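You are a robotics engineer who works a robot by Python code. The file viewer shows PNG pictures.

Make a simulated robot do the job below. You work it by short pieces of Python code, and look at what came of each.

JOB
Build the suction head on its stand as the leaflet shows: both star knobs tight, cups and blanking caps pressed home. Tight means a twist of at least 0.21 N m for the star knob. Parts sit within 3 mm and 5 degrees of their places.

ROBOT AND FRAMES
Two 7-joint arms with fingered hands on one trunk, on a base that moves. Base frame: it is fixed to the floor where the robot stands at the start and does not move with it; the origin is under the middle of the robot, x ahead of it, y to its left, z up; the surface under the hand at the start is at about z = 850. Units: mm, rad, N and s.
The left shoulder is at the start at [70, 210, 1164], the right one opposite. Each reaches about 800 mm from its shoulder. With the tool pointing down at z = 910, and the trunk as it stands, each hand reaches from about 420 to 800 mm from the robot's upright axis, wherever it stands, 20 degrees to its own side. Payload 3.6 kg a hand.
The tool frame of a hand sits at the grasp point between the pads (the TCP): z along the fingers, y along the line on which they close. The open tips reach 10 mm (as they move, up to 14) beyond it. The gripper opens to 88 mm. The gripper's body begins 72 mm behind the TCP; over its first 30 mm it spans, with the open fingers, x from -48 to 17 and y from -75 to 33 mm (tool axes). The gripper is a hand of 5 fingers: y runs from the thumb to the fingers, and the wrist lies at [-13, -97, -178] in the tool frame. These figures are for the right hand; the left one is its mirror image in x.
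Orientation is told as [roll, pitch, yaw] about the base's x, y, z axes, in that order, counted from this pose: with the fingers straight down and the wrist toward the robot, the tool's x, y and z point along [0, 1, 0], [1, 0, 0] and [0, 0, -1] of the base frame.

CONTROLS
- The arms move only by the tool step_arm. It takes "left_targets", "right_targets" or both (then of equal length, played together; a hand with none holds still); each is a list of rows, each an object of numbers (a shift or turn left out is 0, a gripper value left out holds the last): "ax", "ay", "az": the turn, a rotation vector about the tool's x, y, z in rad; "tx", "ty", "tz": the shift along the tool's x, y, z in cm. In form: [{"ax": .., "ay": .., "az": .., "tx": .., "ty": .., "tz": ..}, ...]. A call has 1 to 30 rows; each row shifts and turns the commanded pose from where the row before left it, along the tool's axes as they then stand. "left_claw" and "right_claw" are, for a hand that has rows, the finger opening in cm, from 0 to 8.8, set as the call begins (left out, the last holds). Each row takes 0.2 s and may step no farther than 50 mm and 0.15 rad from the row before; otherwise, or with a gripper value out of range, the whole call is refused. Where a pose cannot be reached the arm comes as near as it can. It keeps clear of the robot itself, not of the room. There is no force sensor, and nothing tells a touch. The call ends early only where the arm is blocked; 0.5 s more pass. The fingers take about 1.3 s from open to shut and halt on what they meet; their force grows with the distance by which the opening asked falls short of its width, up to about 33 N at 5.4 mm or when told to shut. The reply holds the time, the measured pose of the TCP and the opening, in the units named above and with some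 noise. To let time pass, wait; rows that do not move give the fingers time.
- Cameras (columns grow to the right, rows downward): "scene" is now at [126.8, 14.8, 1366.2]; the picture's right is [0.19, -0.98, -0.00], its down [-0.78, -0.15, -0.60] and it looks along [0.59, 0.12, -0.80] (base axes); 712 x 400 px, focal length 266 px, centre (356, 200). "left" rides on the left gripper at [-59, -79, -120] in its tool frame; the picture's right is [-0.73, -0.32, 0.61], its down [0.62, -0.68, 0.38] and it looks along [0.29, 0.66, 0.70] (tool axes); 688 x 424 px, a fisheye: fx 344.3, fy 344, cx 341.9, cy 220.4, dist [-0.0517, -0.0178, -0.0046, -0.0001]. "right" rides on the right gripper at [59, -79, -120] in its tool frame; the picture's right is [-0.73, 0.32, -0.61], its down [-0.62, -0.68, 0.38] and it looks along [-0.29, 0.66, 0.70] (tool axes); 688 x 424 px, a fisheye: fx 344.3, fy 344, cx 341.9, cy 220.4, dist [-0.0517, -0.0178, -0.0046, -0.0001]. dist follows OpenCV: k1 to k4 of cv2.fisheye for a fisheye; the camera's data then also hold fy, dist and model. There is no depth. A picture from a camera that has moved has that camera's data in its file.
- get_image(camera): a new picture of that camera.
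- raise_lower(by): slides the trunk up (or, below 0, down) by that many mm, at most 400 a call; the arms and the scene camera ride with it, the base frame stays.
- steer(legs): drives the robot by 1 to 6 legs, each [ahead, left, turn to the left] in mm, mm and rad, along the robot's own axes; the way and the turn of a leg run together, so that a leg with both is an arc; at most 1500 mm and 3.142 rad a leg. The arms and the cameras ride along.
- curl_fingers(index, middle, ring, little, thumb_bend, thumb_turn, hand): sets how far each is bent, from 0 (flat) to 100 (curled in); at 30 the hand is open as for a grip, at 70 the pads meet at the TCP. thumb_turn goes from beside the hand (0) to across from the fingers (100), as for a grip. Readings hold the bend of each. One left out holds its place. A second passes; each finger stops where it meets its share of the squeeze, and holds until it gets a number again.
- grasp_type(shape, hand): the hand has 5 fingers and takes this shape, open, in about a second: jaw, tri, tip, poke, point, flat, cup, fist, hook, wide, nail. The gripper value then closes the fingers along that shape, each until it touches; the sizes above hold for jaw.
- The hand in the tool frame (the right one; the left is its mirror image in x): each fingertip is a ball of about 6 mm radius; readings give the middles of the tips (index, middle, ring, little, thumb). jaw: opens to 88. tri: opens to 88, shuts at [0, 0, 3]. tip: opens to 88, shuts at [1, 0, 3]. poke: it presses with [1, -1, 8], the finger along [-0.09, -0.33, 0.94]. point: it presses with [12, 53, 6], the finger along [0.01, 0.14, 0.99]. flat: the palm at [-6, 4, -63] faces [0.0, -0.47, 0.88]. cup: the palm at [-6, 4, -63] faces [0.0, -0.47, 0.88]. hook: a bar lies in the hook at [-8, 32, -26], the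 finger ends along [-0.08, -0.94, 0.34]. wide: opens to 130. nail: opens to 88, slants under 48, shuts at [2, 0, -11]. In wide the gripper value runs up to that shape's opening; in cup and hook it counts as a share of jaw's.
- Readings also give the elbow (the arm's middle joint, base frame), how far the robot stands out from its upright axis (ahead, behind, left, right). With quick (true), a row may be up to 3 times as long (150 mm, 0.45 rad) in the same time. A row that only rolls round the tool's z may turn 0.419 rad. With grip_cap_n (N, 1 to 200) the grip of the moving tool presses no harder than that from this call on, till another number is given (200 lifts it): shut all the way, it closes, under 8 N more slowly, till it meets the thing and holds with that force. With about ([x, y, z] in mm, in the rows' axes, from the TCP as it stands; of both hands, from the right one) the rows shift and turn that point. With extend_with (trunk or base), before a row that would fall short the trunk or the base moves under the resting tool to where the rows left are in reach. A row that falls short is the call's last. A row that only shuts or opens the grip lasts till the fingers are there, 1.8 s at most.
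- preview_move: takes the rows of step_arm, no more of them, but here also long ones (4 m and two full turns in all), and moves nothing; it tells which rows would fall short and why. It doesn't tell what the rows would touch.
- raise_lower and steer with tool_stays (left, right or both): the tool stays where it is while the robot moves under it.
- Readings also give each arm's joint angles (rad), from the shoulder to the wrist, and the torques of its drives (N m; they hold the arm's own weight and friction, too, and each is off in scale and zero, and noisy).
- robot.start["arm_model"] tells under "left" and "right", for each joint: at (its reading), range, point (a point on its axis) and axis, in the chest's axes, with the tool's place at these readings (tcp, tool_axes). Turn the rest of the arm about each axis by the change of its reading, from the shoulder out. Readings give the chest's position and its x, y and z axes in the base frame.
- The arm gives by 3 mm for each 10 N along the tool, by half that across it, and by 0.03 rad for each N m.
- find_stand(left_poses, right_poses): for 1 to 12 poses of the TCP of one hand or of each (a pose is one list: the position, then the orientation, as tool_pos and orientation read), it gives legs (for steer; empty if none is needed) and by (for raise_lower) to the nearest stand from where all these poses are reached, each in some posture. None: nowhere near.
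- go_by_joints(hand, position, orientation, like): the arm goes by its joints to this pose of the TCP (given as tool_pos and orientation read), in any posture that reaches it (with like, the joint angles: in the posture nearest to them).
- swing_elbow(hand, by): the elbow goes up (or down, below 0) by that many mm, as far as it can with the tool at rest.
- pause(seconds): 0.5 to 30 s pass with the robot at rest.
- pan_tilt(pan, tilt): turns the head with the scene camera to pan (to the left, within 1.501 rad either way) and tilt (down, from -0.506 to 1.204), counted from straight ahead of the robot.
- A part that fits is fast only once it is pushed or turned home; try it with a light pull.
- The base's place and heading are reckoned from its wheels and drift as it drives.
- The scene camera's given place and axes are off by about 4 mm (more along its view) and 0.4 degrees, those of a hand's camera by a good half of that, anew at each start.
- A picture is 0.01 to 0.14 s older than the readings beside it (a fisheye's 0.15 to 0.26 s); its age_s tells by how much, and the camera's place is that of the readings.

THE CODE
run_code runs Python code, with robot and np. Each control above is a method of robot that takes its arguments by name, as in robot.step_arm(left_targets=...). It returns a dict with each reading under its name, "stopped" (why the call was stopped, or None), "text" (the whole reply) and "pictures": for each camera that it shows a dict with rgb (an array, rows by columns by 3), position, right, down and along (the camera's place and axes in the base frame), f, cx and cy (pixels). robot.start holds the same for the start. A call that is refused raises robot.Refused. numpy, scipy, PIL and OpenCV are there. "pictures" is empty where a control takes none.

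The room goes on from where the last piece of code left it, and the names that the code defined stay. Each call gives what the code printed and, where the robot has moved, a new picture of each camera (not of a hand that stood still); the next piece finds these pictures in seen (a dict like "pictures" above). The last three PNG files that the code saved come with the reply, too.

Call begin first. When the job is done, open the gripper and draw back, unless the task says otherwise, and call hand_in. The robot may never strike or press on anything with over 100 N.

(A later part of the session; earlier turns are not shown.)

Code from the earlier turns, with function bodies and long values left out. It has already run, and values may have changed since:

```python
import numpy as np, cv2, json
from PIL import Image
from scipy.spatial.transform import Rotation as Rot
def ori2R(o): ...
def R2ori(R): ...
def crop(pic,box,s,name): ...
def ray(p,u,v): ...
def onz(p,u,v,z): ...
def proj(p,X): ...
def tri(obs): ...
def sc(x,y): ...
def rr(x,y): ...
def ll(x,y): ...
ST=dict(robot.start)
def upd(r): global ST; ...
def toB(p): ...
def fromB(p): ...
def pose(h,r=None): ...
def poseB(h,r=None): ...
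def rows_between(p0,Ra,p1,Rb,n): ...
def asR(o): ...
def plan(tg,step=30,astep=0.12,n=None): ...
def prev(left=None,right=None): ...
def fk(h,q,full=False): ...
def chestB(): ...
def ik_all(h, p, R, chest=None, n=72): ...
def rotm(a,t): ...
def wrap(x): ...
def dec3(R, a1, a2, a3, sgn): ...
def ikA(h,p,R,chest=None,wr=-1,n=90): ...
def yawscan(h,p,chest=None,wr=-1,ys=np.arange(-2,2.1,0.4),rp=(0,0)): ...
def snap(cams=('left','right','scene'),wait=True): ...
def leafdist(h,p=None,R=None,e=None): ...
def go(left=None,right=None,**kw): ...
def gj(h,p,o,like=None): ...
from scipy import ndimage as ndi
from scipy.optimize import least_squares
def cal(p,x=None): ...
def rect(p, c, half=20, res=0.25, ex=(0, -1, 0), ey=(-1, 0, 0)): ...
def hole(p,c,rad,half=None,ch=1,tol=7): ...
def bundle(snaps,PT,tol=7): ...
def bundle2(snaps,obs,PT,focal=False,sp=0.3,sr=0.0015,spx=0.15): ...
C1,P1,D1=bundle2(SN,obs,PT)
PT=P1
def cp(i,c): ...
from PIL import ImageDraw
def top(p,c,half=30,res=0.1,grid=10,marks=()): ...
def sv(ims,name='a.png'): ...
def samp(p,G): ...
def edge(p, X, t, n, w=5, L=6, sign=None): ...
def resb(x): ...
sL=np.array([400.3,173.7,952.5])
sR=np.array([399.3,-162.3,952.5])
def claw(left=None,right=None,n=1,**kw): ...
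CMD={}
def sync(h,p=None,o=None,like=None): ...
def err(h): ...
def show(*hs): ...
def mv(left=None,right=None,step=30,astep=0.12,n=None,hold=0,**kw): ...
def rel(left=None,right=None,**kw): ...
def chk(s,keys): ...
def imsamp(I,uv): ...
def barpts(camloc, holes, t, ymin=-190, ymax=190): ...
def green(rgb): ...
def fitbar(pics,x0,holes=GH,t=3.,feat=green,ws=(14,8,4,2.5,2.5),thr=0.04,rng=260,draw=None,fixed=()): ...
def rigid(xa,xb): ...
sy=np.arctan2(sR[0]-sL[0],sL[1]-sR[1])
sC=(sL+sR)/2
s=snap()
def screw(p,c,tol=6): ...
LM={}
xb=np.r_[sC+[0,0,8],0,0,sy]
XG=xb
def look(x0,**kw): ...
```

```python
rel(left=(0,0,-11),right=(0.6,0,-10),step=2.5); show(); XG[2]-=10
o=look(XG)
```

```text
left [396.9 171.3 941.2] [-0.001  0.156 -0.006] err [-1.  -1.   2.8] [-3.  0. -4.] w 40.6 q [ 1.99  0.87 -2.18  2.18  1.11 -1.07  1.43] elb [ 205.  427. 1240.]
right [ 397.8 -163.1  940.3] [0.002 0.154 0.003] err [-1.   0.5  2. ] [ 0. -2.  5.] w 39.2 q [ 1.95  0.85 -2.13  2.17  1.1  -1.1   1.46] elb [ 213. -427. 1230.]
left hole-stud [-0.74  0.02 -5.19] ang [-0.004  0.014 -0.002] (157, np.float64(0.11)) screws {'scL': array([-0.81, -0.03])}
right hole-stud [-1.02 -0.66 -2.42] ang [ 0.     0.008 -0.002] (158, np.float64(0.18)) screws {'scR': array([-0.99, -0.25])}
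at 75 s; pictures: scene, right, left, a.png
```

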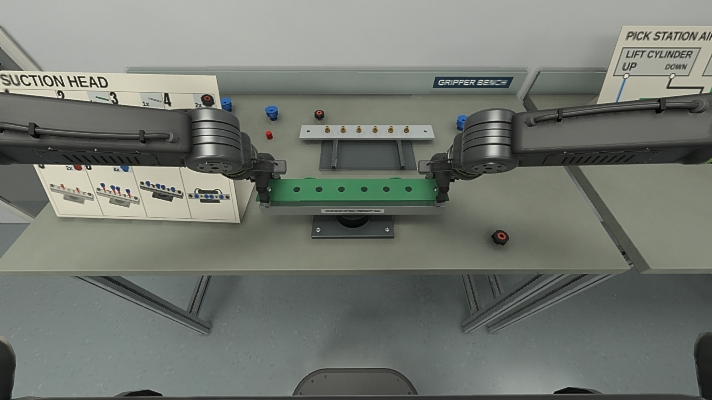

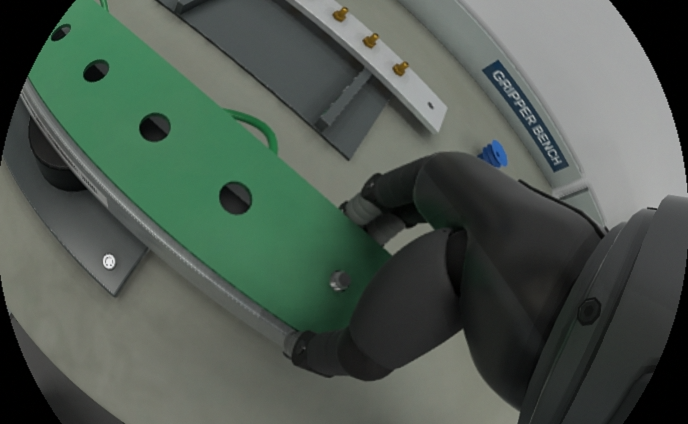

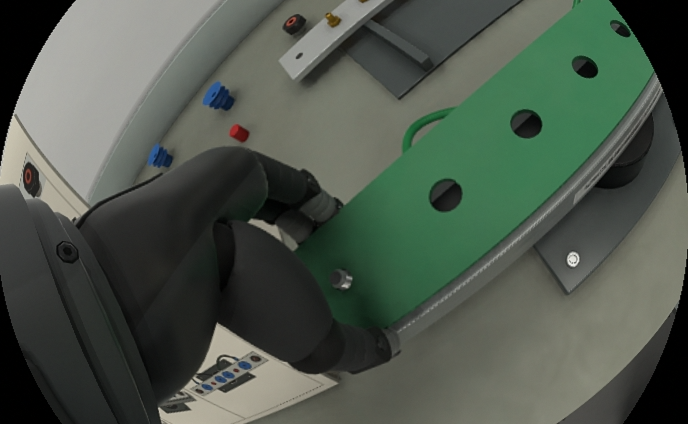

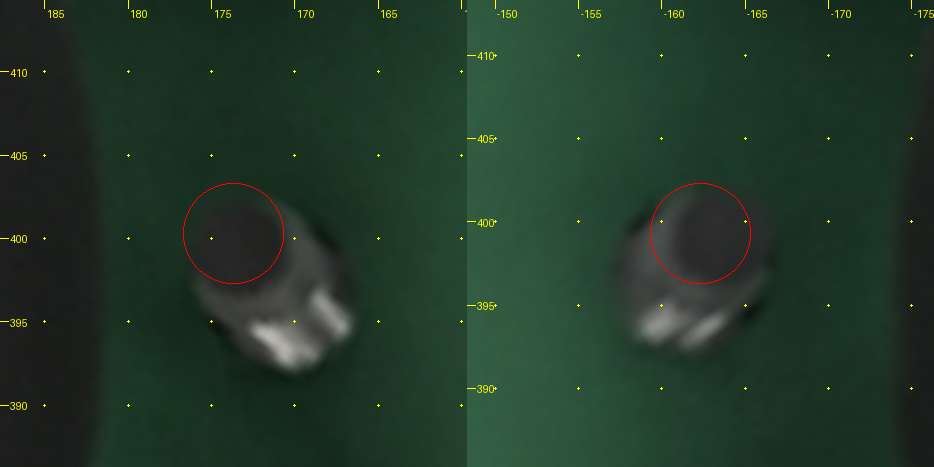

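```python
rel(right=(0,0,-1.5),left=(0,0,0))
claw(47,47); print(ST['left_fingertips'],ST['right_fingertips']); o=look(XG)
claw(54,54); show(); XG[2]-=8; o=look(XG)
claw(72,72); show(); XG[2]=931; o=look(XG)
```

```text
[[-7.4, 28.9, 3.6], [8.1, 24.0, 2.3], [21.3, -3.6, -54.2], [31.4, -4.7, -59.2], [0.1, -31.8, 2.8]] [[7.1, 28.4, 3.1], [-7.7, 25.3, 1.7], [-21.0, -4.0, -55.1], [-31.0, -4.7, -60.0], [-0.2, -32.3, 1.6]]
left hole-stud [ -0.45  -0.61 -14.47] ang [-0.003 -0.303 -0.004] (168, np.float64(0.12)) screws {'scL': array([-0.39, -0.49])}
right hole-stud [ -0.01  -1.13 -13.88] ang [ 0.004 -0.301 -0.002] (168, np.float64(0.19)) screws {'scR': array([ 0.56, -0.51])}
left [397.2 172.9 941.2] [-0.001  0.157 -0.006] err [-0.6  0.7  2.8] [-3.  1. -4.] w 53.7 q [ 1.99  0.87 -2.18  2.18  1.11 -1.07  1.43] elb [ 203.  431. 1238.]
right [ 398.  -163.1  940.5] [ 0.003  0.147 -0.001] err [-0.7  0.5  3.7] [ 1. -9.  1.] w 52.6 q [ 1.94  0.85 -2.13  2.17  1.09 -1.1   1.46] elb [ 215. -425. 1231.]
left hole-stud [  0.56  -0.38 -16.91] ang [-0.009 -0.246 -0.006] (171, np.float64(0.2)) screws {'scL': array([ 0.64, -0.15])}
right hole-stud [ -0.62  -0.81 -14.79] ang [ 0.005 -0.238 -0.002] (174, np.float64(0.15)) screws {'scR': array([0.06, 0.08])}
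left [397.8 173.3 940.2] [-0.002  0.16  -0.005] err [-0.1  1.1  1.8] [-4.  4. -3.] w 72.7 q [ 1.99  0.88 -2.18  2.18  1.11 -1.06  1.43] elb [ 205.  429. 1236.]
right [ 398.  -164.   936.5] [ 0.004  0.157 -0.002] err [-0.8 -0.4 -0.3] [ 2.  1. -0.] w 69.8 q [ 1.94  0.85 -2.13  2.17  1.09 -1.1   1.46] elb [ 214. -428. 1230.]
left hole-stud [  1.34   0.42 -23.41] ang [-0.01   0.015 -0.013] (192, np.float64(0.19)) screws {'scL': array([-0.24,  0.64])}
right hole-stud [ -0.51  -0.52 -23.07] ang [ 0.007  0.013 -0.006] (188, np.float64(0.2)) screws {'scR': array([0.13, 0.18])}
at 81 s; pictures: scene, right, left, a.png
```

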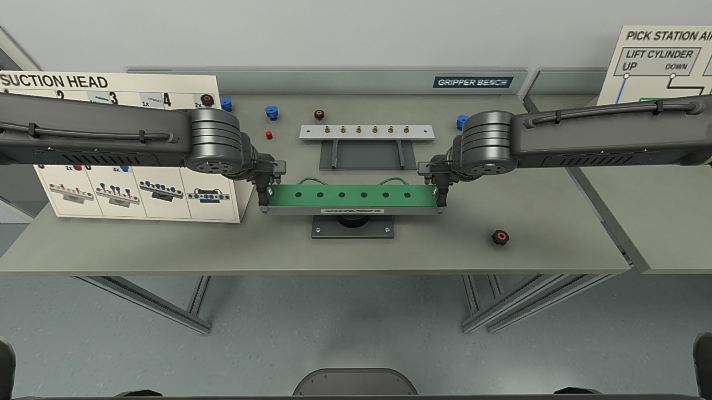

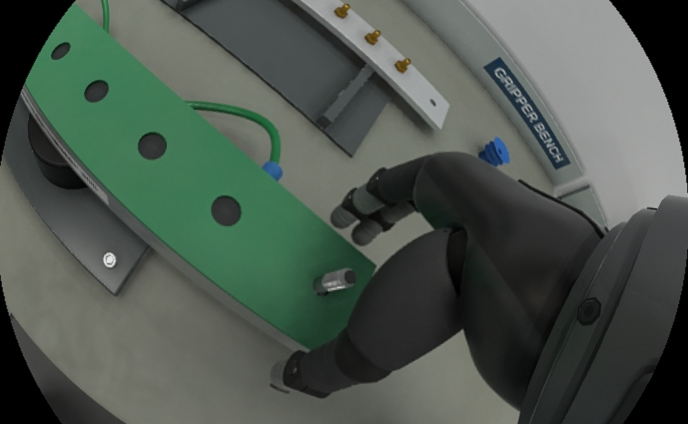

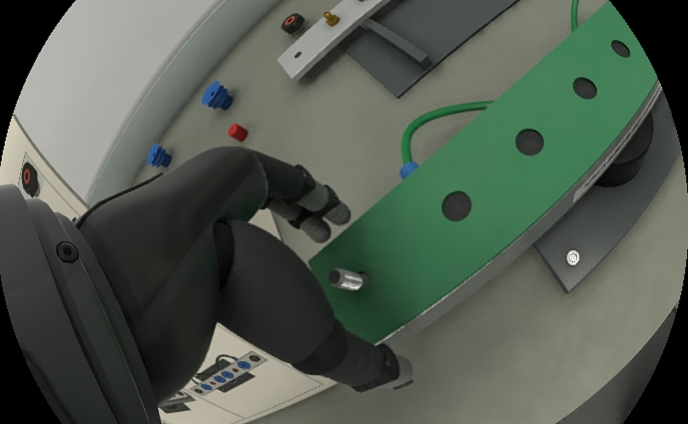

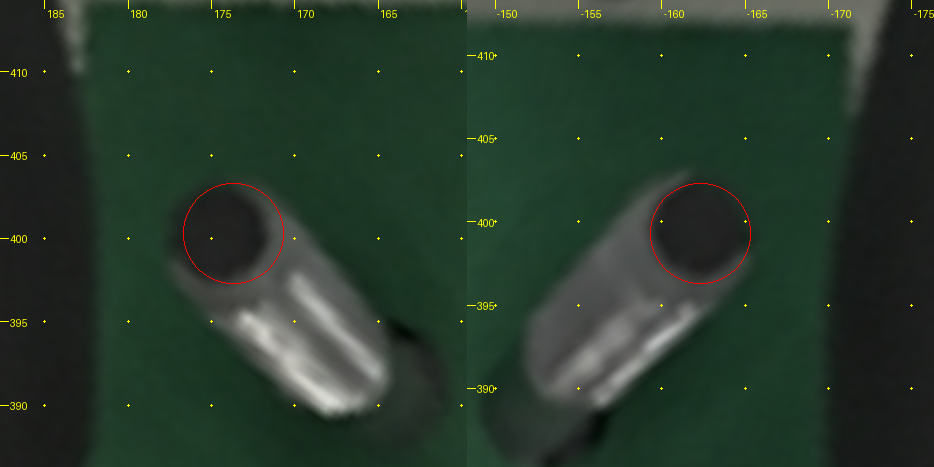

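```python
claw(78,78)
rel(left=(0,0,60),right=(0,0,60),step=15)
pL,pR=PT['pL'][0],PT['pR'][0]; py=np.arctan2(pR[0]-pL[0],pL[1]-pR[1]); print(py)
mv(left=((450,150,1000),[0,0,0]),right=((450,-180,1000),[0,0,0]),step=25); s=snap(); 
Image.fromarray(np.hstack([s['left']['rgb'],s['right']['rgb']])).save('a.png')
mv(left=((600,133,960),[0,0,py]),right=((600,-202,960),[0,0,py]),step=25); show(); print(leafdist('left'))
mv(left=((650,133,940),None),right=((650,-202,940),None),step=15); show(); print(leafdist('left'))
mv(left=(pL+[0,0,45],None),right=(pR+[0,0,45],None),step=15); show(); print(leafdist('left'))
```

```text
-0.004671399835555884
left [598.1 132.1 960. ] [0.001 0.    0.   ] err [-1.9 -0.9  0. ] [ 1. -0.  5.] w 78.9 q [ 1.83  0.46 -2.08  1.36  1.29 -0.85  1.09] elb [ 283.  325. 1223.]
right [ 599.6 -201.6  961.4] [ 0.001  0.001 -0.003] err [-0.4  0.4  1.4] [1. 1. 2.] w 76.1 q [ 1.82  0.62 -2.06  1.38  1.31 -0.82  0.96] elb [ 261. -368. 1216.]
leaflet dist: forearm 109.0 hand 111.0
left [649.1 133.5 939.3] [-0.001  0.002 -0.   ] err [-0.9  0.5 -0.7] [-1.  2.  5.] w 78.9 q [ 1.69  0.33 -2.01  1.    1.4  -0.81  0.85] elb [ 300.  283. 1186.]
right [ 648.2 -201.1  940.2] [ 0.002  0.001 -0.003] err [-1.8  0.9  0.2] [2. 1. 2.] w 76.1 q [ 1.69  0.47 -1.99  1.03  1.43 -0.78  0.73] elb [ 285. -325. 1186.]
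leaflet dist: forearm 86.0 hand 108.0
left [675.6 133.3 921.1] [0.001 0.    0.   ] err [-0.2  0.3  1.1] [ 1. -0.  5.] w 78.9 q [ 1.59  0.21 -1.95  0.7   1.48 -0.78  0.65] elb [ 306.  247. 1159.]
right [ 673.2 -201.9  920.3] [ 0.001  0.001 -0.003] err [-1.   0.7  0. ] [1. 1. 2.] w 76.1 q [ 1.59  0.36 -1.93  0.78  1.51 -0.75  0.56] elb [ 300. -293. 1162.]
leaflet dist: forearm 83.0 hand 118.0
at 91 s; pictures: scene, right, left, a.png
```

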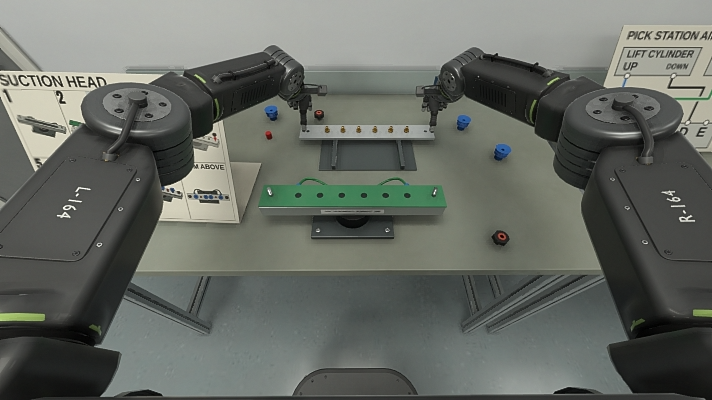

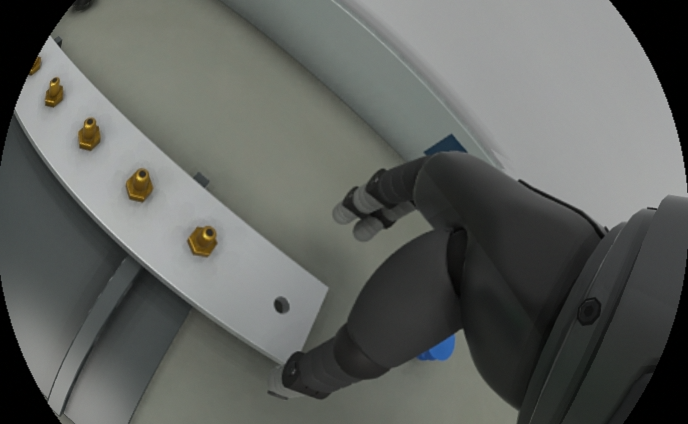

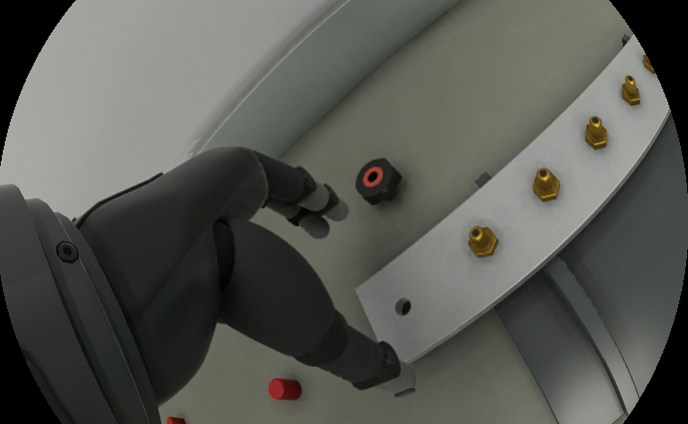

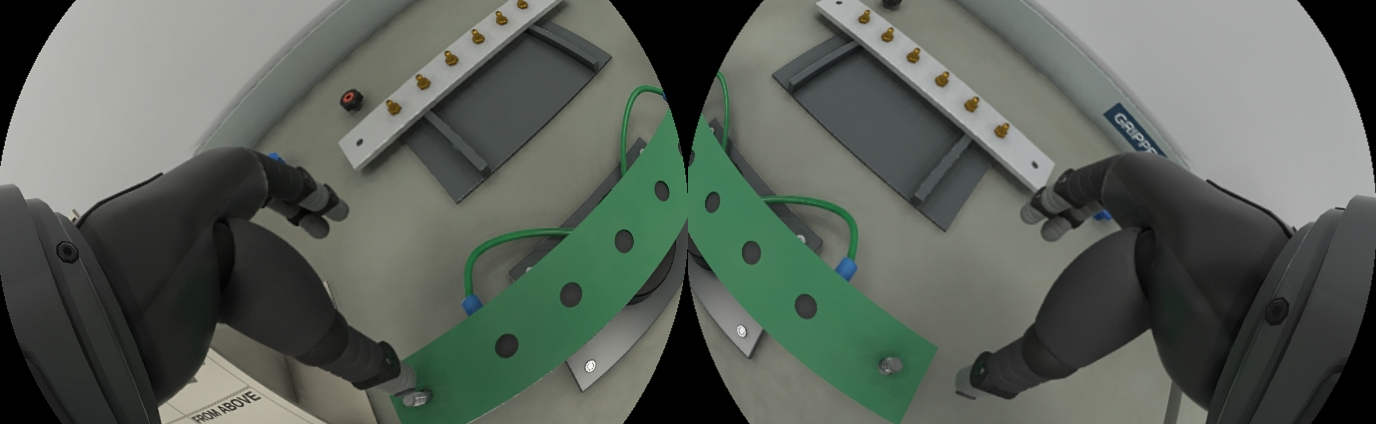

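```python
sA=snap(('left','right')); chk(sA,{'left':['pL'],'right':['pR']})
claw(72,72)
mv(left=(pL+[0,1,22],None),right=(pR+[0,-1,22],None),step=10); show(); print(leafdist('left'))
sB=snap(('left','right')); chk(sB,{'left':['pL'],'right':['pR']})
mv(left=(pL+[0,1,0],None),right=(pR+[0,-1,0],None),step=6); show(); print(leafdist('left'))
sC_=snap(('left','right')); chk(sC_,{'left':['pL'],'right':['pR']})
```

```text
left [('pL', array([-0.46,  1.44]))]
right [('pR', array([-0.12, -0.71]))]
left [674.6 135.2 896.6] [-0.001  0.     0.   ] err [-1.2  1.3 -0.4] [-1.  0.  5.] w 70.8 q [ 1.54  0.2  -1.95  0.68  1.46 -0.75  0.66] elb [ 305.  243. 1145.]
right [ 673.  -203.3  899.3] [ 0.004  0.002 -0.003] err [-1.1  0.3  2. ] [4. 2. 2.] w 69.9 q [ 1.55  0.36 -1.93  0.76  1.49 -0.72  0.56] elb [ 298. -295. 1148.]
leaflet dist: forearm 80.0 hand 121.0
left [('pL', array([ 1.19, -0.17]))]
right [('pR', array([-1.49,  0.01]))]
left [676.5 136.3 876.5] [0.001 0.    0.   ] err [0.7 2.4 1.5] [ 1. -0.  5.] w 70.8 q [ 1.49  0.17 -1.93  0.61  1.46 -0.72  0.62] elb [ 306.  234. 1132.]
right [ 673.5 -203.7  875.5] [ 0.002  0.004 -0.003] err [-0.7 -0.1  0.2] [2. 4. 2.] w 69.9 q [ 1.49  0.32 -1.91  0.68  1.49 -0.69  0.53] elb [ 299. -286. 1131.]
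leaflet dist: forearm 79.0 hand 127.0
left [('pL', array([-0.08,  0.95]))]
right [('pR', array([0.21, 0.51]))]
at 96 s; pictures: scene, right, left
```

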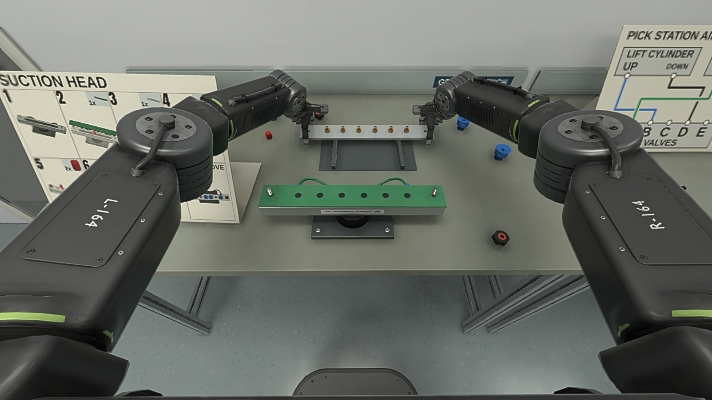

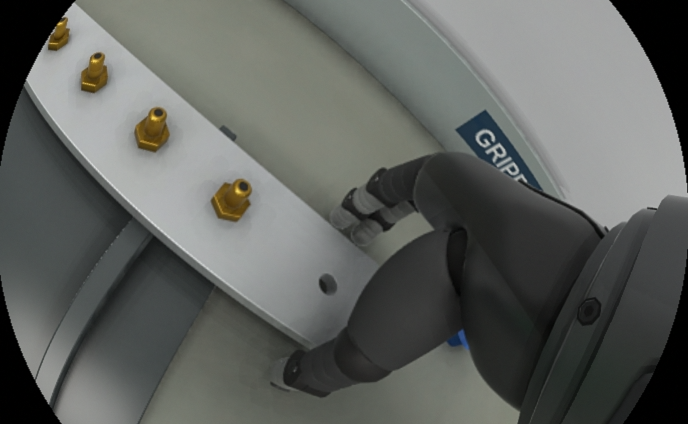

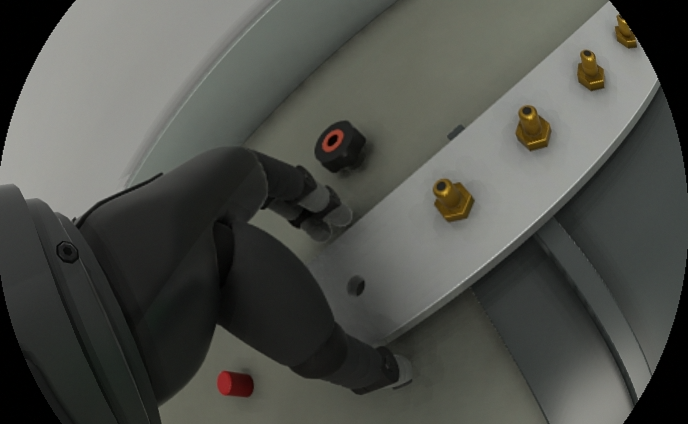

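```python
claw(0,0,grip_cap_n=18); show(); print(ST['left_fingertips'],ST['right_fingertips'])
rel(left=(0,0,12),right=(0,0,12),step=4); show(); print(ST['left_fingertips'],ST['right_fingertips'])
```

```text
left [676.2 136.1 876.3] [-0.001  0.    -0.002] err [0.5 2.2 1.3] [-1.  0.  3.] w 48.0 q [ 1.48  0.17 -1.93  0.6   1.46 -0.72  0.62] elb [ 306.  234. 1132.]
right [ 673.4 -203.9  875.5] [ 0.002  0.004 -0.003] err [-0.8 -0.3  0.2] [2. 4. 2.] w 46.9 q [ 1.49  0.32 -1.91  0.68  1.49 -0.69  0.53] elb [ 298. -284. 1135.]
[[-7.9, 32.2, 4.2], [6.8, 32.0, 3.2], [21.1, -6.9, -51.1], [30.8, -6.0, -55.6], [0.4, -30.8, 3.8]] [[7.3, 31.8, 3.9], [-7.2, 32.1, 3.4], [-20.7, -6.0, -50.1], [-29.2, -6.2, -57.6], [0.2, -31.8, 2.6]]
left [676.4 134.  887.5] [0.001 0.    0.   ] err [0.7 0.  0.5] [ 1. -0.  5.] w 47.4 q [ 1.52  0.19 -1.93  0.65  1.45 -0.74  0.65] elb [ 305.  239. 1138.]
right [ 674.9 -204.5  885.7] [ 0.002  0.004 -0.005] err [ 0.7 -0.8 -1.6] [ 2.  4. -0.] w 47.0 q [ 1.52  0.34 -1.91  0.72  1.48 -0.71  0.55] elb [ 296. -288. 1136.]
[[-7.9, 32.2, 4.2], [8.1, 32.3, 3.0], [21.3, -3.5, -55.5], [30.8, -4.9, -59.2], [0.4, -30.8, 3.8]] [[7.3, 31.8, 3.9], [-7.2, 32.1, 3.4], [-20.8, -4.6, -53.8], [-31.1, -5.2, -58.5], [0.2, -31.8, 2.6]]
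at 100 s; pictures: scene, right, left
```

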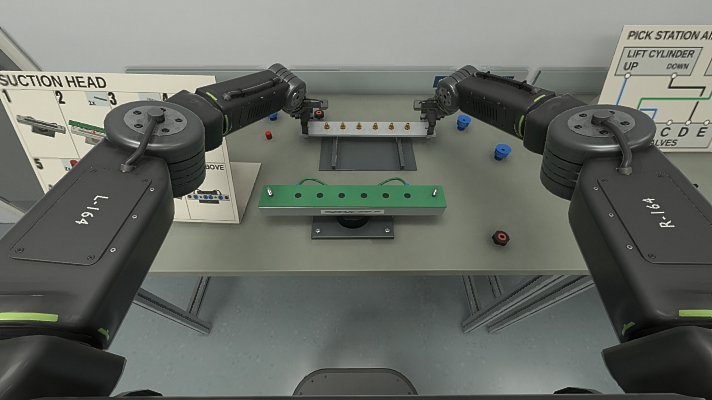

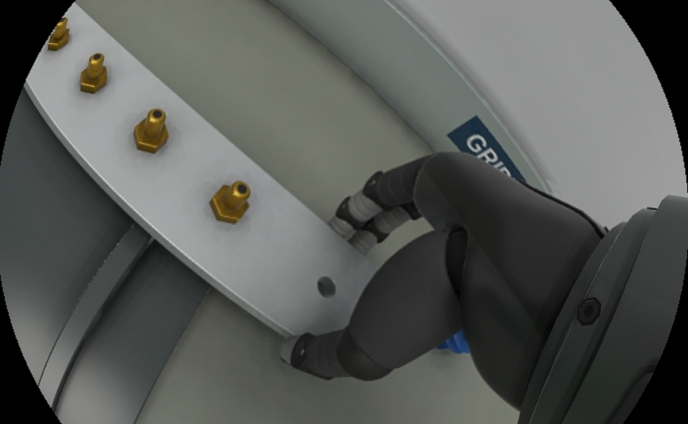

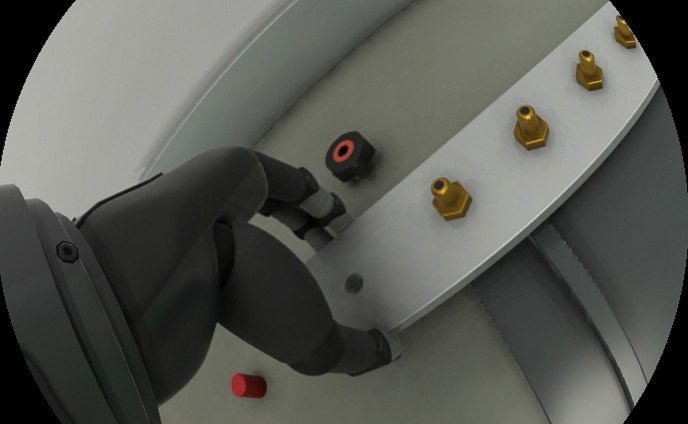

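```python
def bore(p,c,tol=5,rad=2.0):
    uv=proj(p,c)
    if not(10<uv[0]<p['rgb'].shape[1]-10 and 10<uv[1]<p['rgb'].shape[0]-10) or np.hypot(uv[0]-p['cx'],uv[1]-p['cy'])>325: return None
    im,G=rect(p,c,tol+5,0.125); f=im.astype(float); y=f[...,0]*0.6+f[...,1]*0.4-f[...,2]
    yy,xx=np.mgrid[-32:33,-32:33]*0.125; r=np.hypot(xx,yy); k=((r>rad+0.4)&(r<rad+1.5))*1.; k/=k.sum(); k2=(r<rad-0.3)*1.; k-=k2/k2.sum()
    sc_=cv2.filter2D(y,-1,k); sc_[np.linalg.norm(G-c,axis=2)>tol]=-99
    i=np.unravel_index(sc_.argmax(),sc_.shape)
    if sc_[i]<15: return None
    m=(sc_>0.8*sc_[i])&(np.linalg.norm(G-G[i],axis=2)<2); w=(sc_-0.8*sc_[i])[m]
    return (G[m]*w[:,None]).sum(0)/w.sum(),sc_[i]
u=(pL-pR)/np.linalg.norm(pL-pR); pc=(pL+pR)/2
pics=[cp(i,c) for i in(5,6,7,13,14,15) for c in('left','right')]+[cal(s_[c]) for s_ in(sA,sB,sC_) for c in('left','right')]
NIP=[]
for j in range(6):
    c=pc+u*(2.5-j)*45.2+[0,0,18]
    for it in range(2):
        ob=[(p,*proj(p,h[0])) for p in pics for h in [bore(p,c,4 if it==0 else 2.5)] if h and np.linalg.norm(p['position']-c)<330]
        c,e=tri(ob)
    print(j,len(ob),c.round(2),(c-pc).round(2),np.abs(e).mean().round(2)); NIP.append(c)
sv([[top(cal(sC_['left']),NIP[j],14,0.07,grid=5,marks=[(NIP[j],2)]) for j in(0,1,2)]])
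def side(p,c,half=(25,20),res=0.08):
    d=np.array(c)-p['position']; d[2]=0; d/=np.linalg.norm(d); ex=np.array([d[1],-d[0],0])
    im,G=rect(p,c,half,res,ex=ex,ey=(0,0,-1)); im=Image.fromarray(im); dr=ImageDraw.Draw(im)
    for z in np.arange(np.ceil((c[2]-half[1])/5)*5,c[2]+half[1],5):
        v=(c[2]+half[1]-z)/res; dr.text((2,v-5),'%d'%z,fill='yellow')
        for a in np.arange(-20,21,5): uu=(half[0]+a)/res; dr.ellipse([uu-1,v-1,uu+1,v+1],fill='yellow' if a else 'cyan')
    return np.array(im)
crop(sC_['left'],(200,100,520,420),3.5,'b.png')
```

```text
0 4 [675.2   78.81 891.97] [  0.25 113.66  16.82] 1.21
1 4 [676.22  33.81 890.27] [ 1.27 68.66 15.11] 1.14
2 4 [676.13 -11.05 889.88] [ 1.18 23.79 14.72] 0.77
3 4 [675.34 -57.02 889.8 ] [  0.39 -22.18  14.64] 0.85
4 3 [ 671.76 -104.39  895.29] [ -3.19 -69.54  20.13] 1.27
5 3 [ 673.18 -147.83  892.77] [  -1.77 -112.98   17.61] 1.38
at 100 s; pictures: a.png, b.png
```

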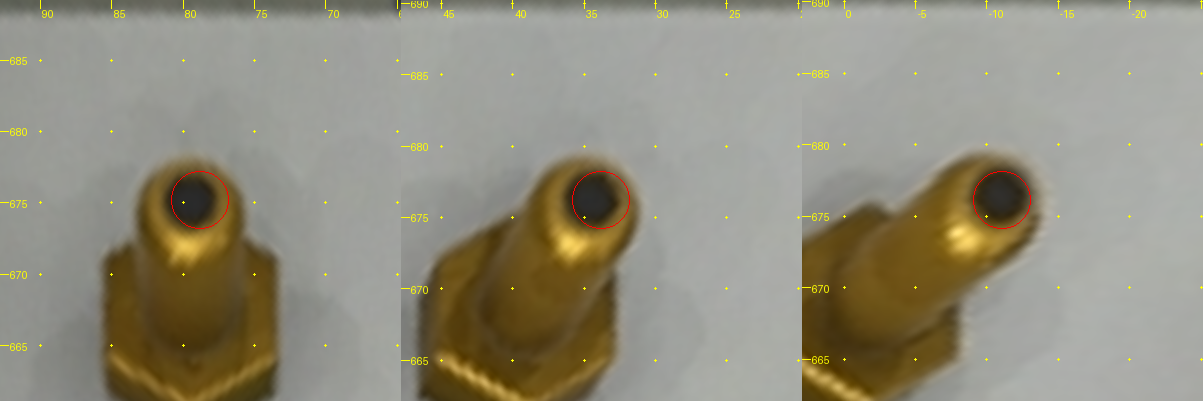

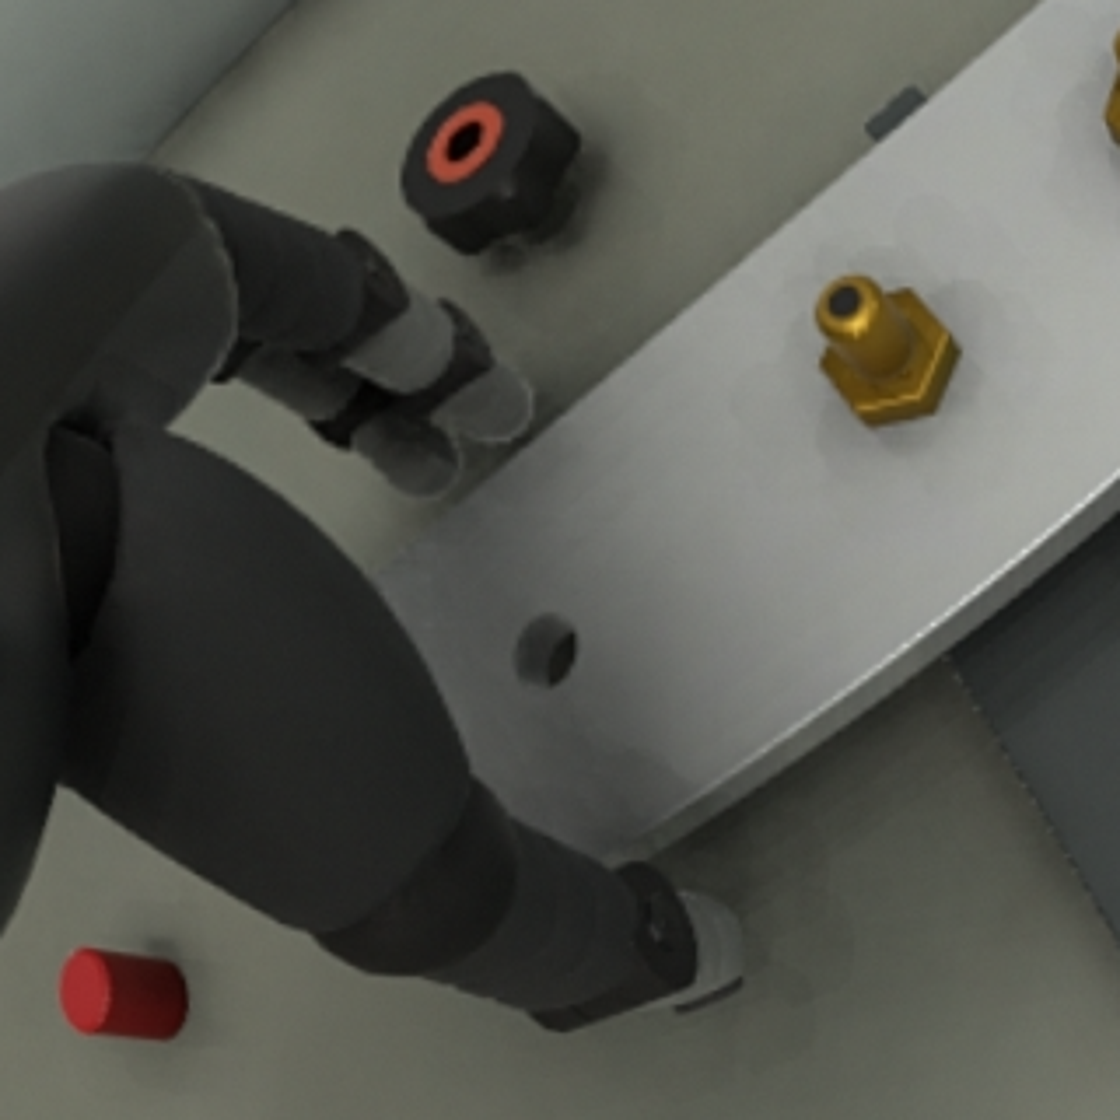

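```python
HN=16.8; PITCH=45.2
def platepts(side_):
    sg=1 if side_=='left' else -1
    return np.array([[0,sg*168,0]]+[[0,sg*(2.5-j)*PITCH,HN] for j in range(3)])
def fitplate(p,x0,usehole=True,tol=5,verbose=False):
    P=platepts(p['cam']); x=np.array(x0,float)
    for it in range(2):
        R=Rot.from_euler('xyz',x[3:]).as_matrix(); W=P@R.T+x[:3]; M=[]
        h=hole(p,W[0],4.6,tol=tol,half=9.5) if usehole else None
        if h: M.append((P[0],proj(p,h[0])))
        for j in range(1,4):
            h=bore(p,W[j],tol,rad=1.7)
            if h: M.append((P[j],proj(p,h[0])))
        Ee=[]; sg=1 if p['cam']=='left' else -1
        for y in(140,120,100,80,60):
            X=x[:3]+R@[28,sg*y,0]; e=edge(p,X,R[:,1],R[:,0],w=4,sign=[-.2,-.2,-.6])
            if e and e[1]>5: Ee.append(proj(p,X+e[0]*R[:,0]))
        def res(x):
            R=Rot.from_euler('xyz',x[3:]).as_matrix(); out=[(proj(p,R@a+x[:3])-b) for a,b in M]
            for uv in Ee:
                o,d=ray(p,*uv); o=R.T@(o-x[:3]); d=R.T@d; out.append([((o-d*o[2]/d[2])[0]-27.8)*0.7])
            return np.r_[np.concatenate(out),(x[3:]-x0[3:])*[10,3,10],(x[:3]-x0[:3])*0.01]
        o=least_squares(res,x,x_scale=[1,1,1,.01,.01,.01],loss='soft_l1',f_scale=0.4); x=o.x
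    if verbose: print(o.fun)
    R=Rot.from_euler('xyz',x[3:]).as_matrix()
    return x,x[:3]+R@P[0],(len(M),len(Ee),np.abs(o.fun).max().round(2))
XP=np.r_[pc,0,0,py]
for s_ in(sA,sB,sC_):
    for c in('left','right'): print(fitplate(cal(s_[c]),XP))
XP[2]+=11
s=snap(('left','right'))
for c in('left','right'): print(fitplate(cal(s[c]),XP))
```

```text
(array([675.865, -33.173, 872.399,   0.008,  -0.019,  -0.   ]), array([675.909, 134.821, 873.776]), (4, 5, np.float64(0.12)))
(array([675.838, -35.625, 873.48 ,  -0.006,  -0.018,  -0.008]), array([ 674.439, -203.616,  874.513]), (4, 5, np.float64(0.08)))
(array([677.51 , -34.726, 872.782,   0.006,  -0.019,  -0.001]), array([677.632, 133.271, 873.706]), (4, 5, np.float64(0.09)))
(array([674.91 , -35.24 , 872.816,  -0.005,  -0.018,  -0.008]), array([ 673.585, -203.233,  873.651]), (4, 5, np.float64(0.07)))
(array([676.789, -33.373, 872.573,   0.005,  -0.019,   0.   ]), array([676.709, 134.625, 873.36 ]), (4, 5, np.float64(0.16)))
(array([675.86 , -34.109, 873.97 ,  -0.007,  -0.019,  -0.008]), array([ 674.443, -202.098,  875.193]), (4, 5, np.float64(0.16)))
(array([677.243, -33.9  , 885.664,   0.007,  -0.024,  -0.007]), array([678.398, 134.093, 886.775]), (4, 5, np.float64(0.22)))
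(array([676.419, -34.338, 885.147,  -0.007,  -0.023,  -0.017]), array([ 673.516, -202.308,  886.393]), (4, 5, np.float64(0.16)))
at 100 s; pictures: scene
```

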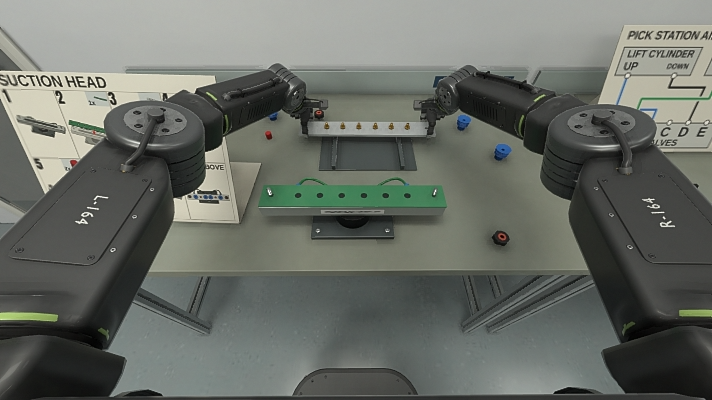

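```python
for HN in(15.5,16,16.4):
    print(HN,np.mean([np.r_[f[1]-(pL if c=='left' else pR),f[0][3]*(1 if c=='left' else -1),f[0][4],f[2][2]]*[1,1 if c=='left' else -1,1,1,1,1] for s_ in(sA,sB,sC_) for c in('left','right') for f in [fitplate(cal(s_[c]),np.r_[pc,0,0,py])]],0))
HN=16.0
XP=np.array([676,-34.1,887,0,0,-0.012])
xb=XP+[-10,0,35,0,0,0]; mv(**rigid(XP,xb),step=12); XP=xb; print(leafdist('left'))
xb=np.array([570,-25,995,0,0,-0.008]); mv(**rigid(XP,xb),step=15); XP=xb; print(leafdist('left'))
xb=np.r_[sC+[0,0,42],0,0,sy]; mv(**rigid(XP,xb),step=15); XP=xb; show()
def lookp(x0,**kw):
    s=snap(('left','right')); out={}
    for c in('left','right'):
        p=cal(s[c]); f=fitplate(p,x0,**kw); H=f[1]; S=sL if c=='left' else sR
        lm={k:(screw(p,X)[0]-X)[:2].round(2) for k,X in LM.items() if screw(p,X)}
        print(c,'hole-stud',(H-S).round(2),'ang',f[0][3:],f[2],'screws',lm); out[c]=(p,H,f[0])
    sv([[top(out[c][0],S,14,0.06,grid=5,marks=[(S,3)]) for c,S in(('left',sL),('right',sR))]])
    return out
o=lookp(XP)
```

```text
15.5 [ 0.368  0.691 -0.626  0.001  0.005  0.217]
16 [ 0.41   0.742 -0.817  0.003 -0.004  0.157]
16.4 [ 0.458  0.782 -0.976  0.004 -0.012  0.113]
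leaflet dist: forearm 80.0 hand 112.0
leaflet dist: forearm 128.0 hand 103.0
left [397.7 173.1 993.4] [-0.001 -0.002  0.009] err [-0.3 -0.6 -1.1] [-1. -2.  5.] w 47.2 q [ 2.12  0.93 -2.15  2.3   1.04 -1.15  1.51] elb [ 181.  445. 1257.]
right [ 397.1 -163.6  994.4] [ 0.002 -0.002  0.006] err [-2.4  0.3 -0.4] [ 2. -2.  2.] w 46.9 q [ 2.07  0.92 -2.09  2.3   1.04 -1.17  1.52] elb [ 188. -439. 1249.]
left hole-stud [-0.99 -0.97 41.64] ang [ 0.001 -0.006 -0.009] (3, 5, np.float64(0.06)) screws {'scL': array([ 0.06, -1.14])}
right hole-stud [-2.04 -0.65 41.97] ang [ 0.003 -0.006 -0.009] (3, 5, np.float64(0.06)) screws {'scR': array([ 1.18, -0.35])}
at 108 s; pictures: scene, right, left, a.png
```

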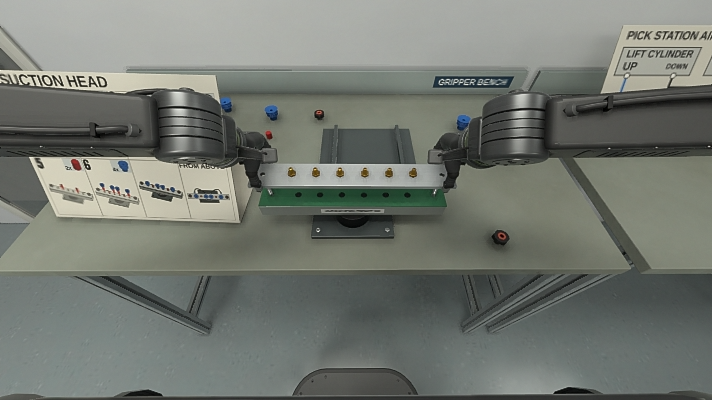

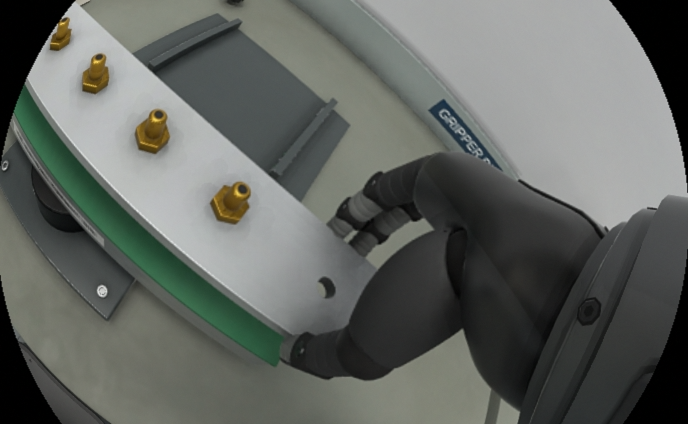

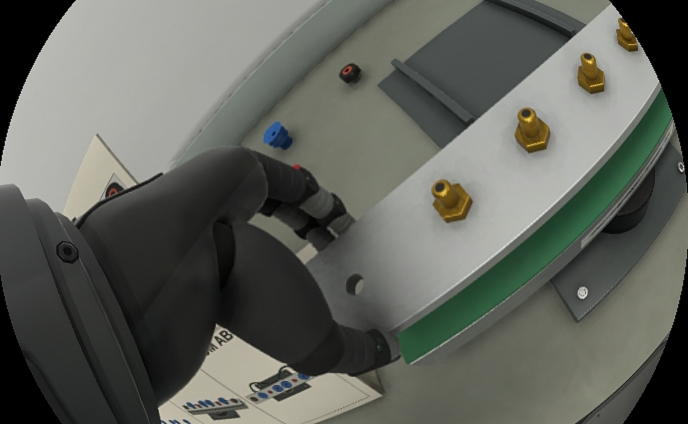

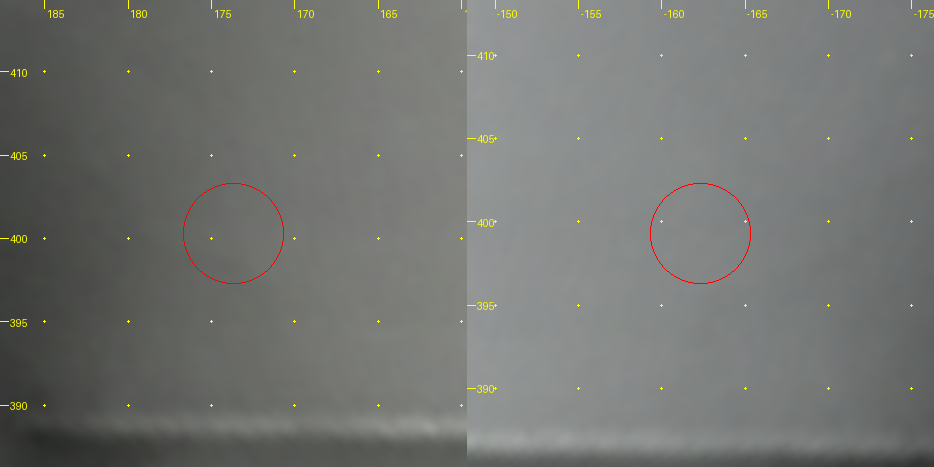

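```python
rel(left=(1,0,-30),right=(2.2,0,-30),step=7); XP[2]-=30; show()
o=lookp(XP,usehole=False)
sv([[top(o[c][0],o[c][1],14,0.06,grid=5,marks=[(o[c][1],4.6)]) for c in o]],'b.png')
```

```text
left [399.3 171.9 962.4] [-0.001  0.     0.009] err [ 0.2 -1.9 -2.1] [-1. -0.  5.] w 47.2 q [ 2.05  0.91 -2.19  2.29  0.94 -1.11  1.57] elb [ 193.  439. 1242.]
right [ 399.8 -163.4  965.8] [ 0.002 -0.002  0.006] err [-1.9  0.5  1. ] [ 2. -2.  2.] w 45.9 q [ 1.99  0.9  -2.12  2.29  0.94 -1.15  1.56] elb [ 199. -438. 1234.]
left hole-stud [ 0.13 -0.55  9.94] ang [-0.008 -0.    -0.007] (3, 5, np.float64(0.08)) screws {'scL': array([-0.11,  0.23])}
right hole-stud [ 0.29 -0.81 13.58] ang [-0.008  0.    -0.003] (3, 5, np.float64(0.08)) screws {'scR': array([0.54, 0.09])}
at 111 s; pictures: scene, right, left, a.png, b.png
```

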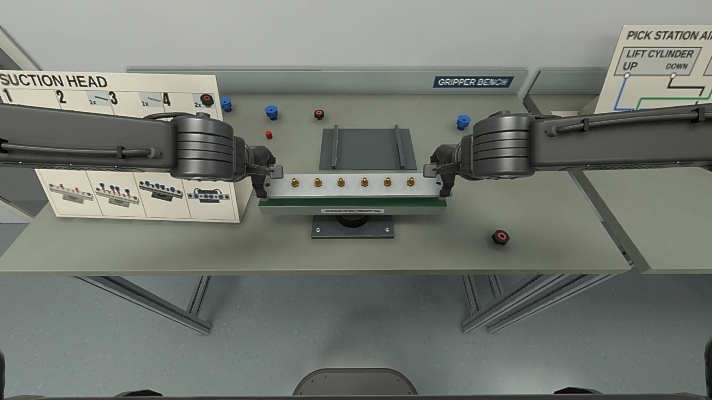

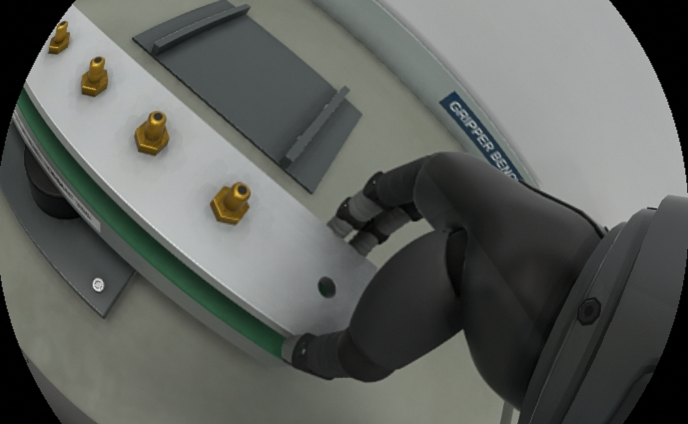

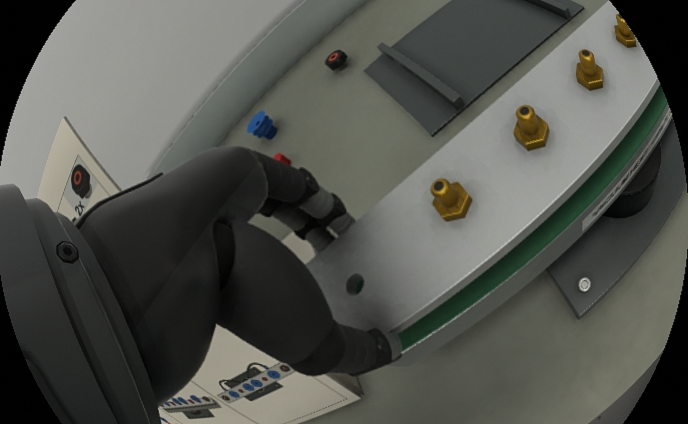

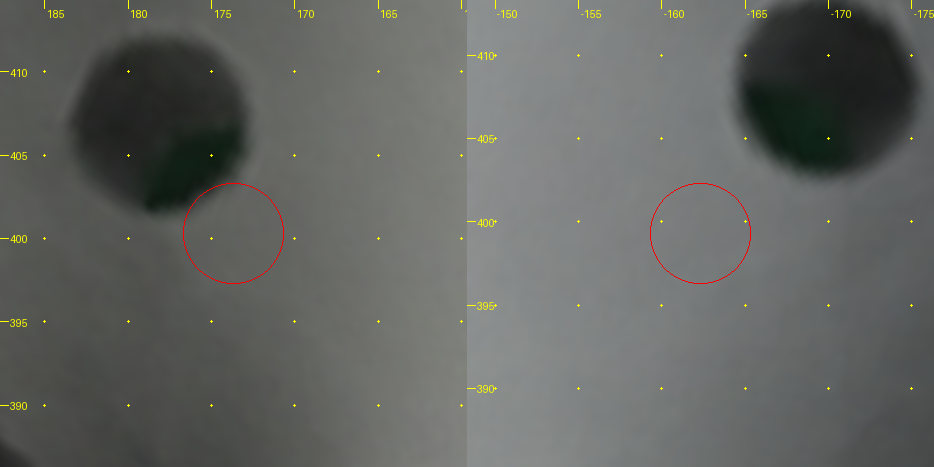

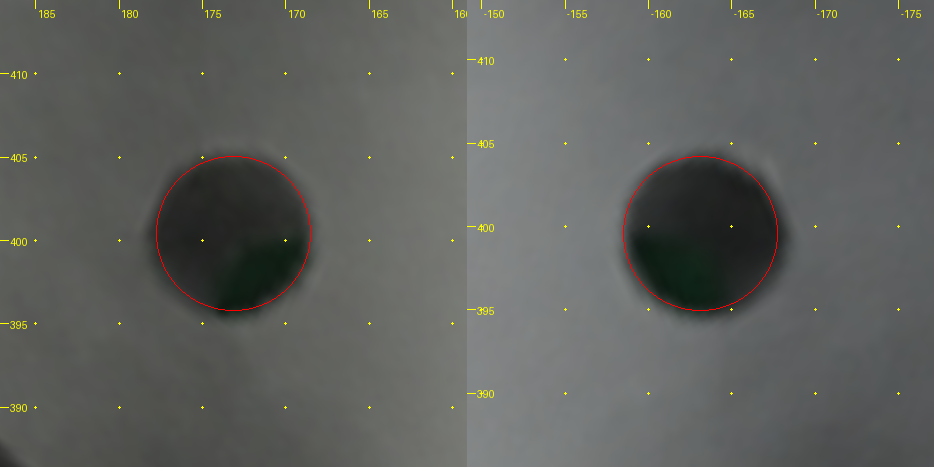

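```python
rel(left=(0,0.8,0),right=(0,0.8,-3.2),n=2); XP[2]-=2; o=lookp(XP,usehole=False)
rel(left=(0,0,-11),right=(0,0,-11),step=2.2); XP[2]-=11; show()
o=lookp(XP,usehole=False)
```

```text
left hole-stud [-1.84  0.71 10.3 ] ang [ 0.005 -0.001  0.002] (3, 5, np.float64(0.05)) screws {'scL': array([-0.74,  0.36])}
right hole-stud [ 0.74 -0.1   9.2 ] ang [ 0.005 -0.001  0.002] (3, 5, np.float64(0.05)) screws {'scR': array([ 0.01, -0.45])}
left [399.2 174.8 953.3] [ 0.001 -0.     0.005] err [ 0.2  0.3 -0.2] [1. 0. 1.] w 47.2 q [ 2.01  0.92 -2.2   2.29  0.89 -1.1   1.59] elb [ 194.  441. 1240.]
right [ 400.7 -162.7  951.1] [ 0.002 -0.004  0.006] err [-1.   0.4  0.5] [ 2. -4.  2.] w 46.0 q [ 1.95  0.89 -2.14  2.28  0.88 -1.13  1.6 ] elb [ 205. -435. 1232.]
left hole-stud [-0.11  1.36 -0.39] ang [ 0.005  0.001 -0.   ] (3, 5, np.float64(0.05)) screws {'scL': array([-0.3 ,  0.12])}
right hole-stud [ 0.46 -0.26 -2.2 ] ang [ 0.004  0.001 -0.003] (3, 5, np.float64(0.05)) screws {'scR': array([-0.37, -1.15])}
at 114 s; pictures: scene, right, left, a.png
```

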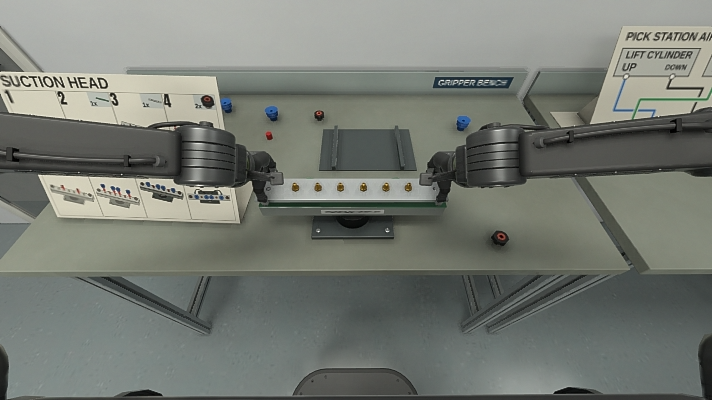

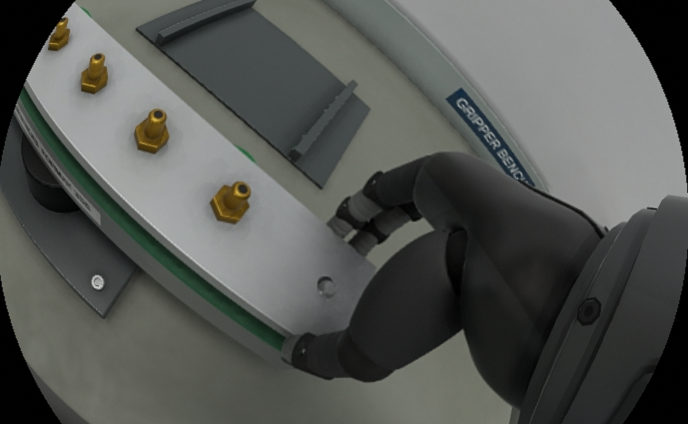

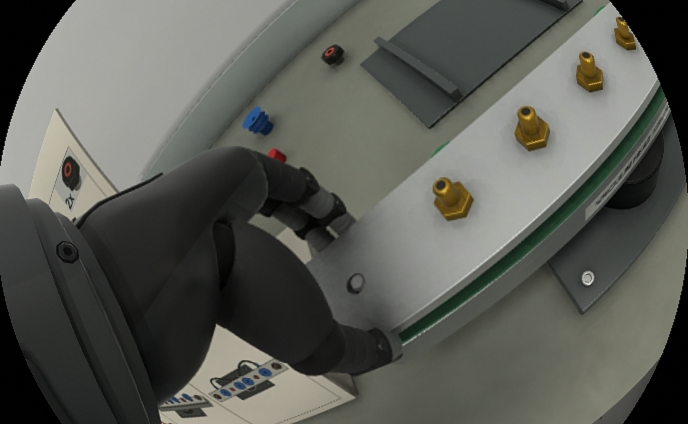

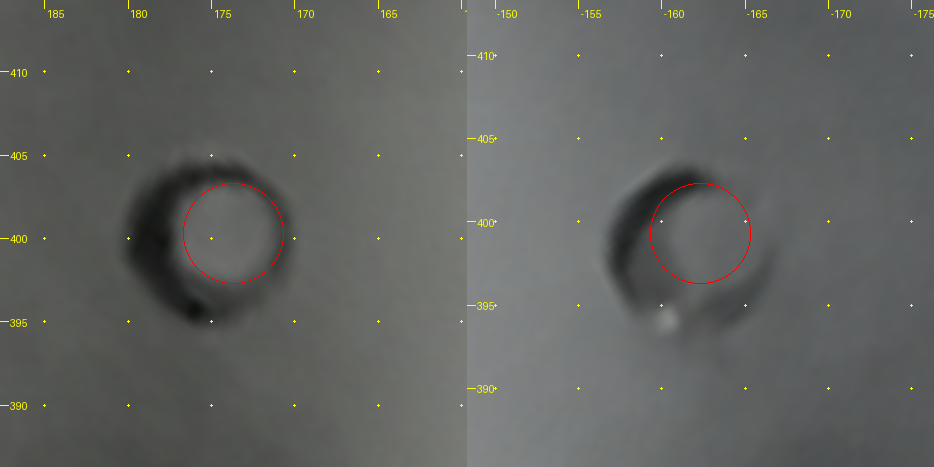

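```python
rel(left=(0,-0.7,-16),right=(0,-0.7,-14.5),step=2.5); XP[2]=937.5; show()
o=lookp(XP,usehole=False)
```

```text
left [398.2 174.6 939.4] [ 0.    -0.003  0.008] err [-0.8  0.7  1.9] [ 0. -3.  4.] w 47.2 q [ 1.92  0.92 -2.17  2.28  0.82 -1.12  1.6 ] elb [ 199.  438. 1225.]
right [ 401.5 -164.   938.6] [ 0.002 -0.004  0.006] err [-0.2 -0.2  2.5] [ 2. -4.  2.] w 46.0 q [ 1.91  0.88 -2.16  2.27  0.82 -1.12  1.62] elb [ 211. -432. 1228.]
left hole-stud [  0.59  -0.65 -16.34] ang [ 0.001 -0.002 -0.001] (3, 5, np.float64(0.02)) screws {'scL': array([ 0.24, -0.61])}
right hole-stud [  0.93  -0.36 -15.64] ang [ 0.001 -0.002 -0.   ] (3, 5, np.float64(0.03)) screws {'scR': array([-0.04, -0.28])}
at 117 s; pictures: scene, right, left, a.png
```

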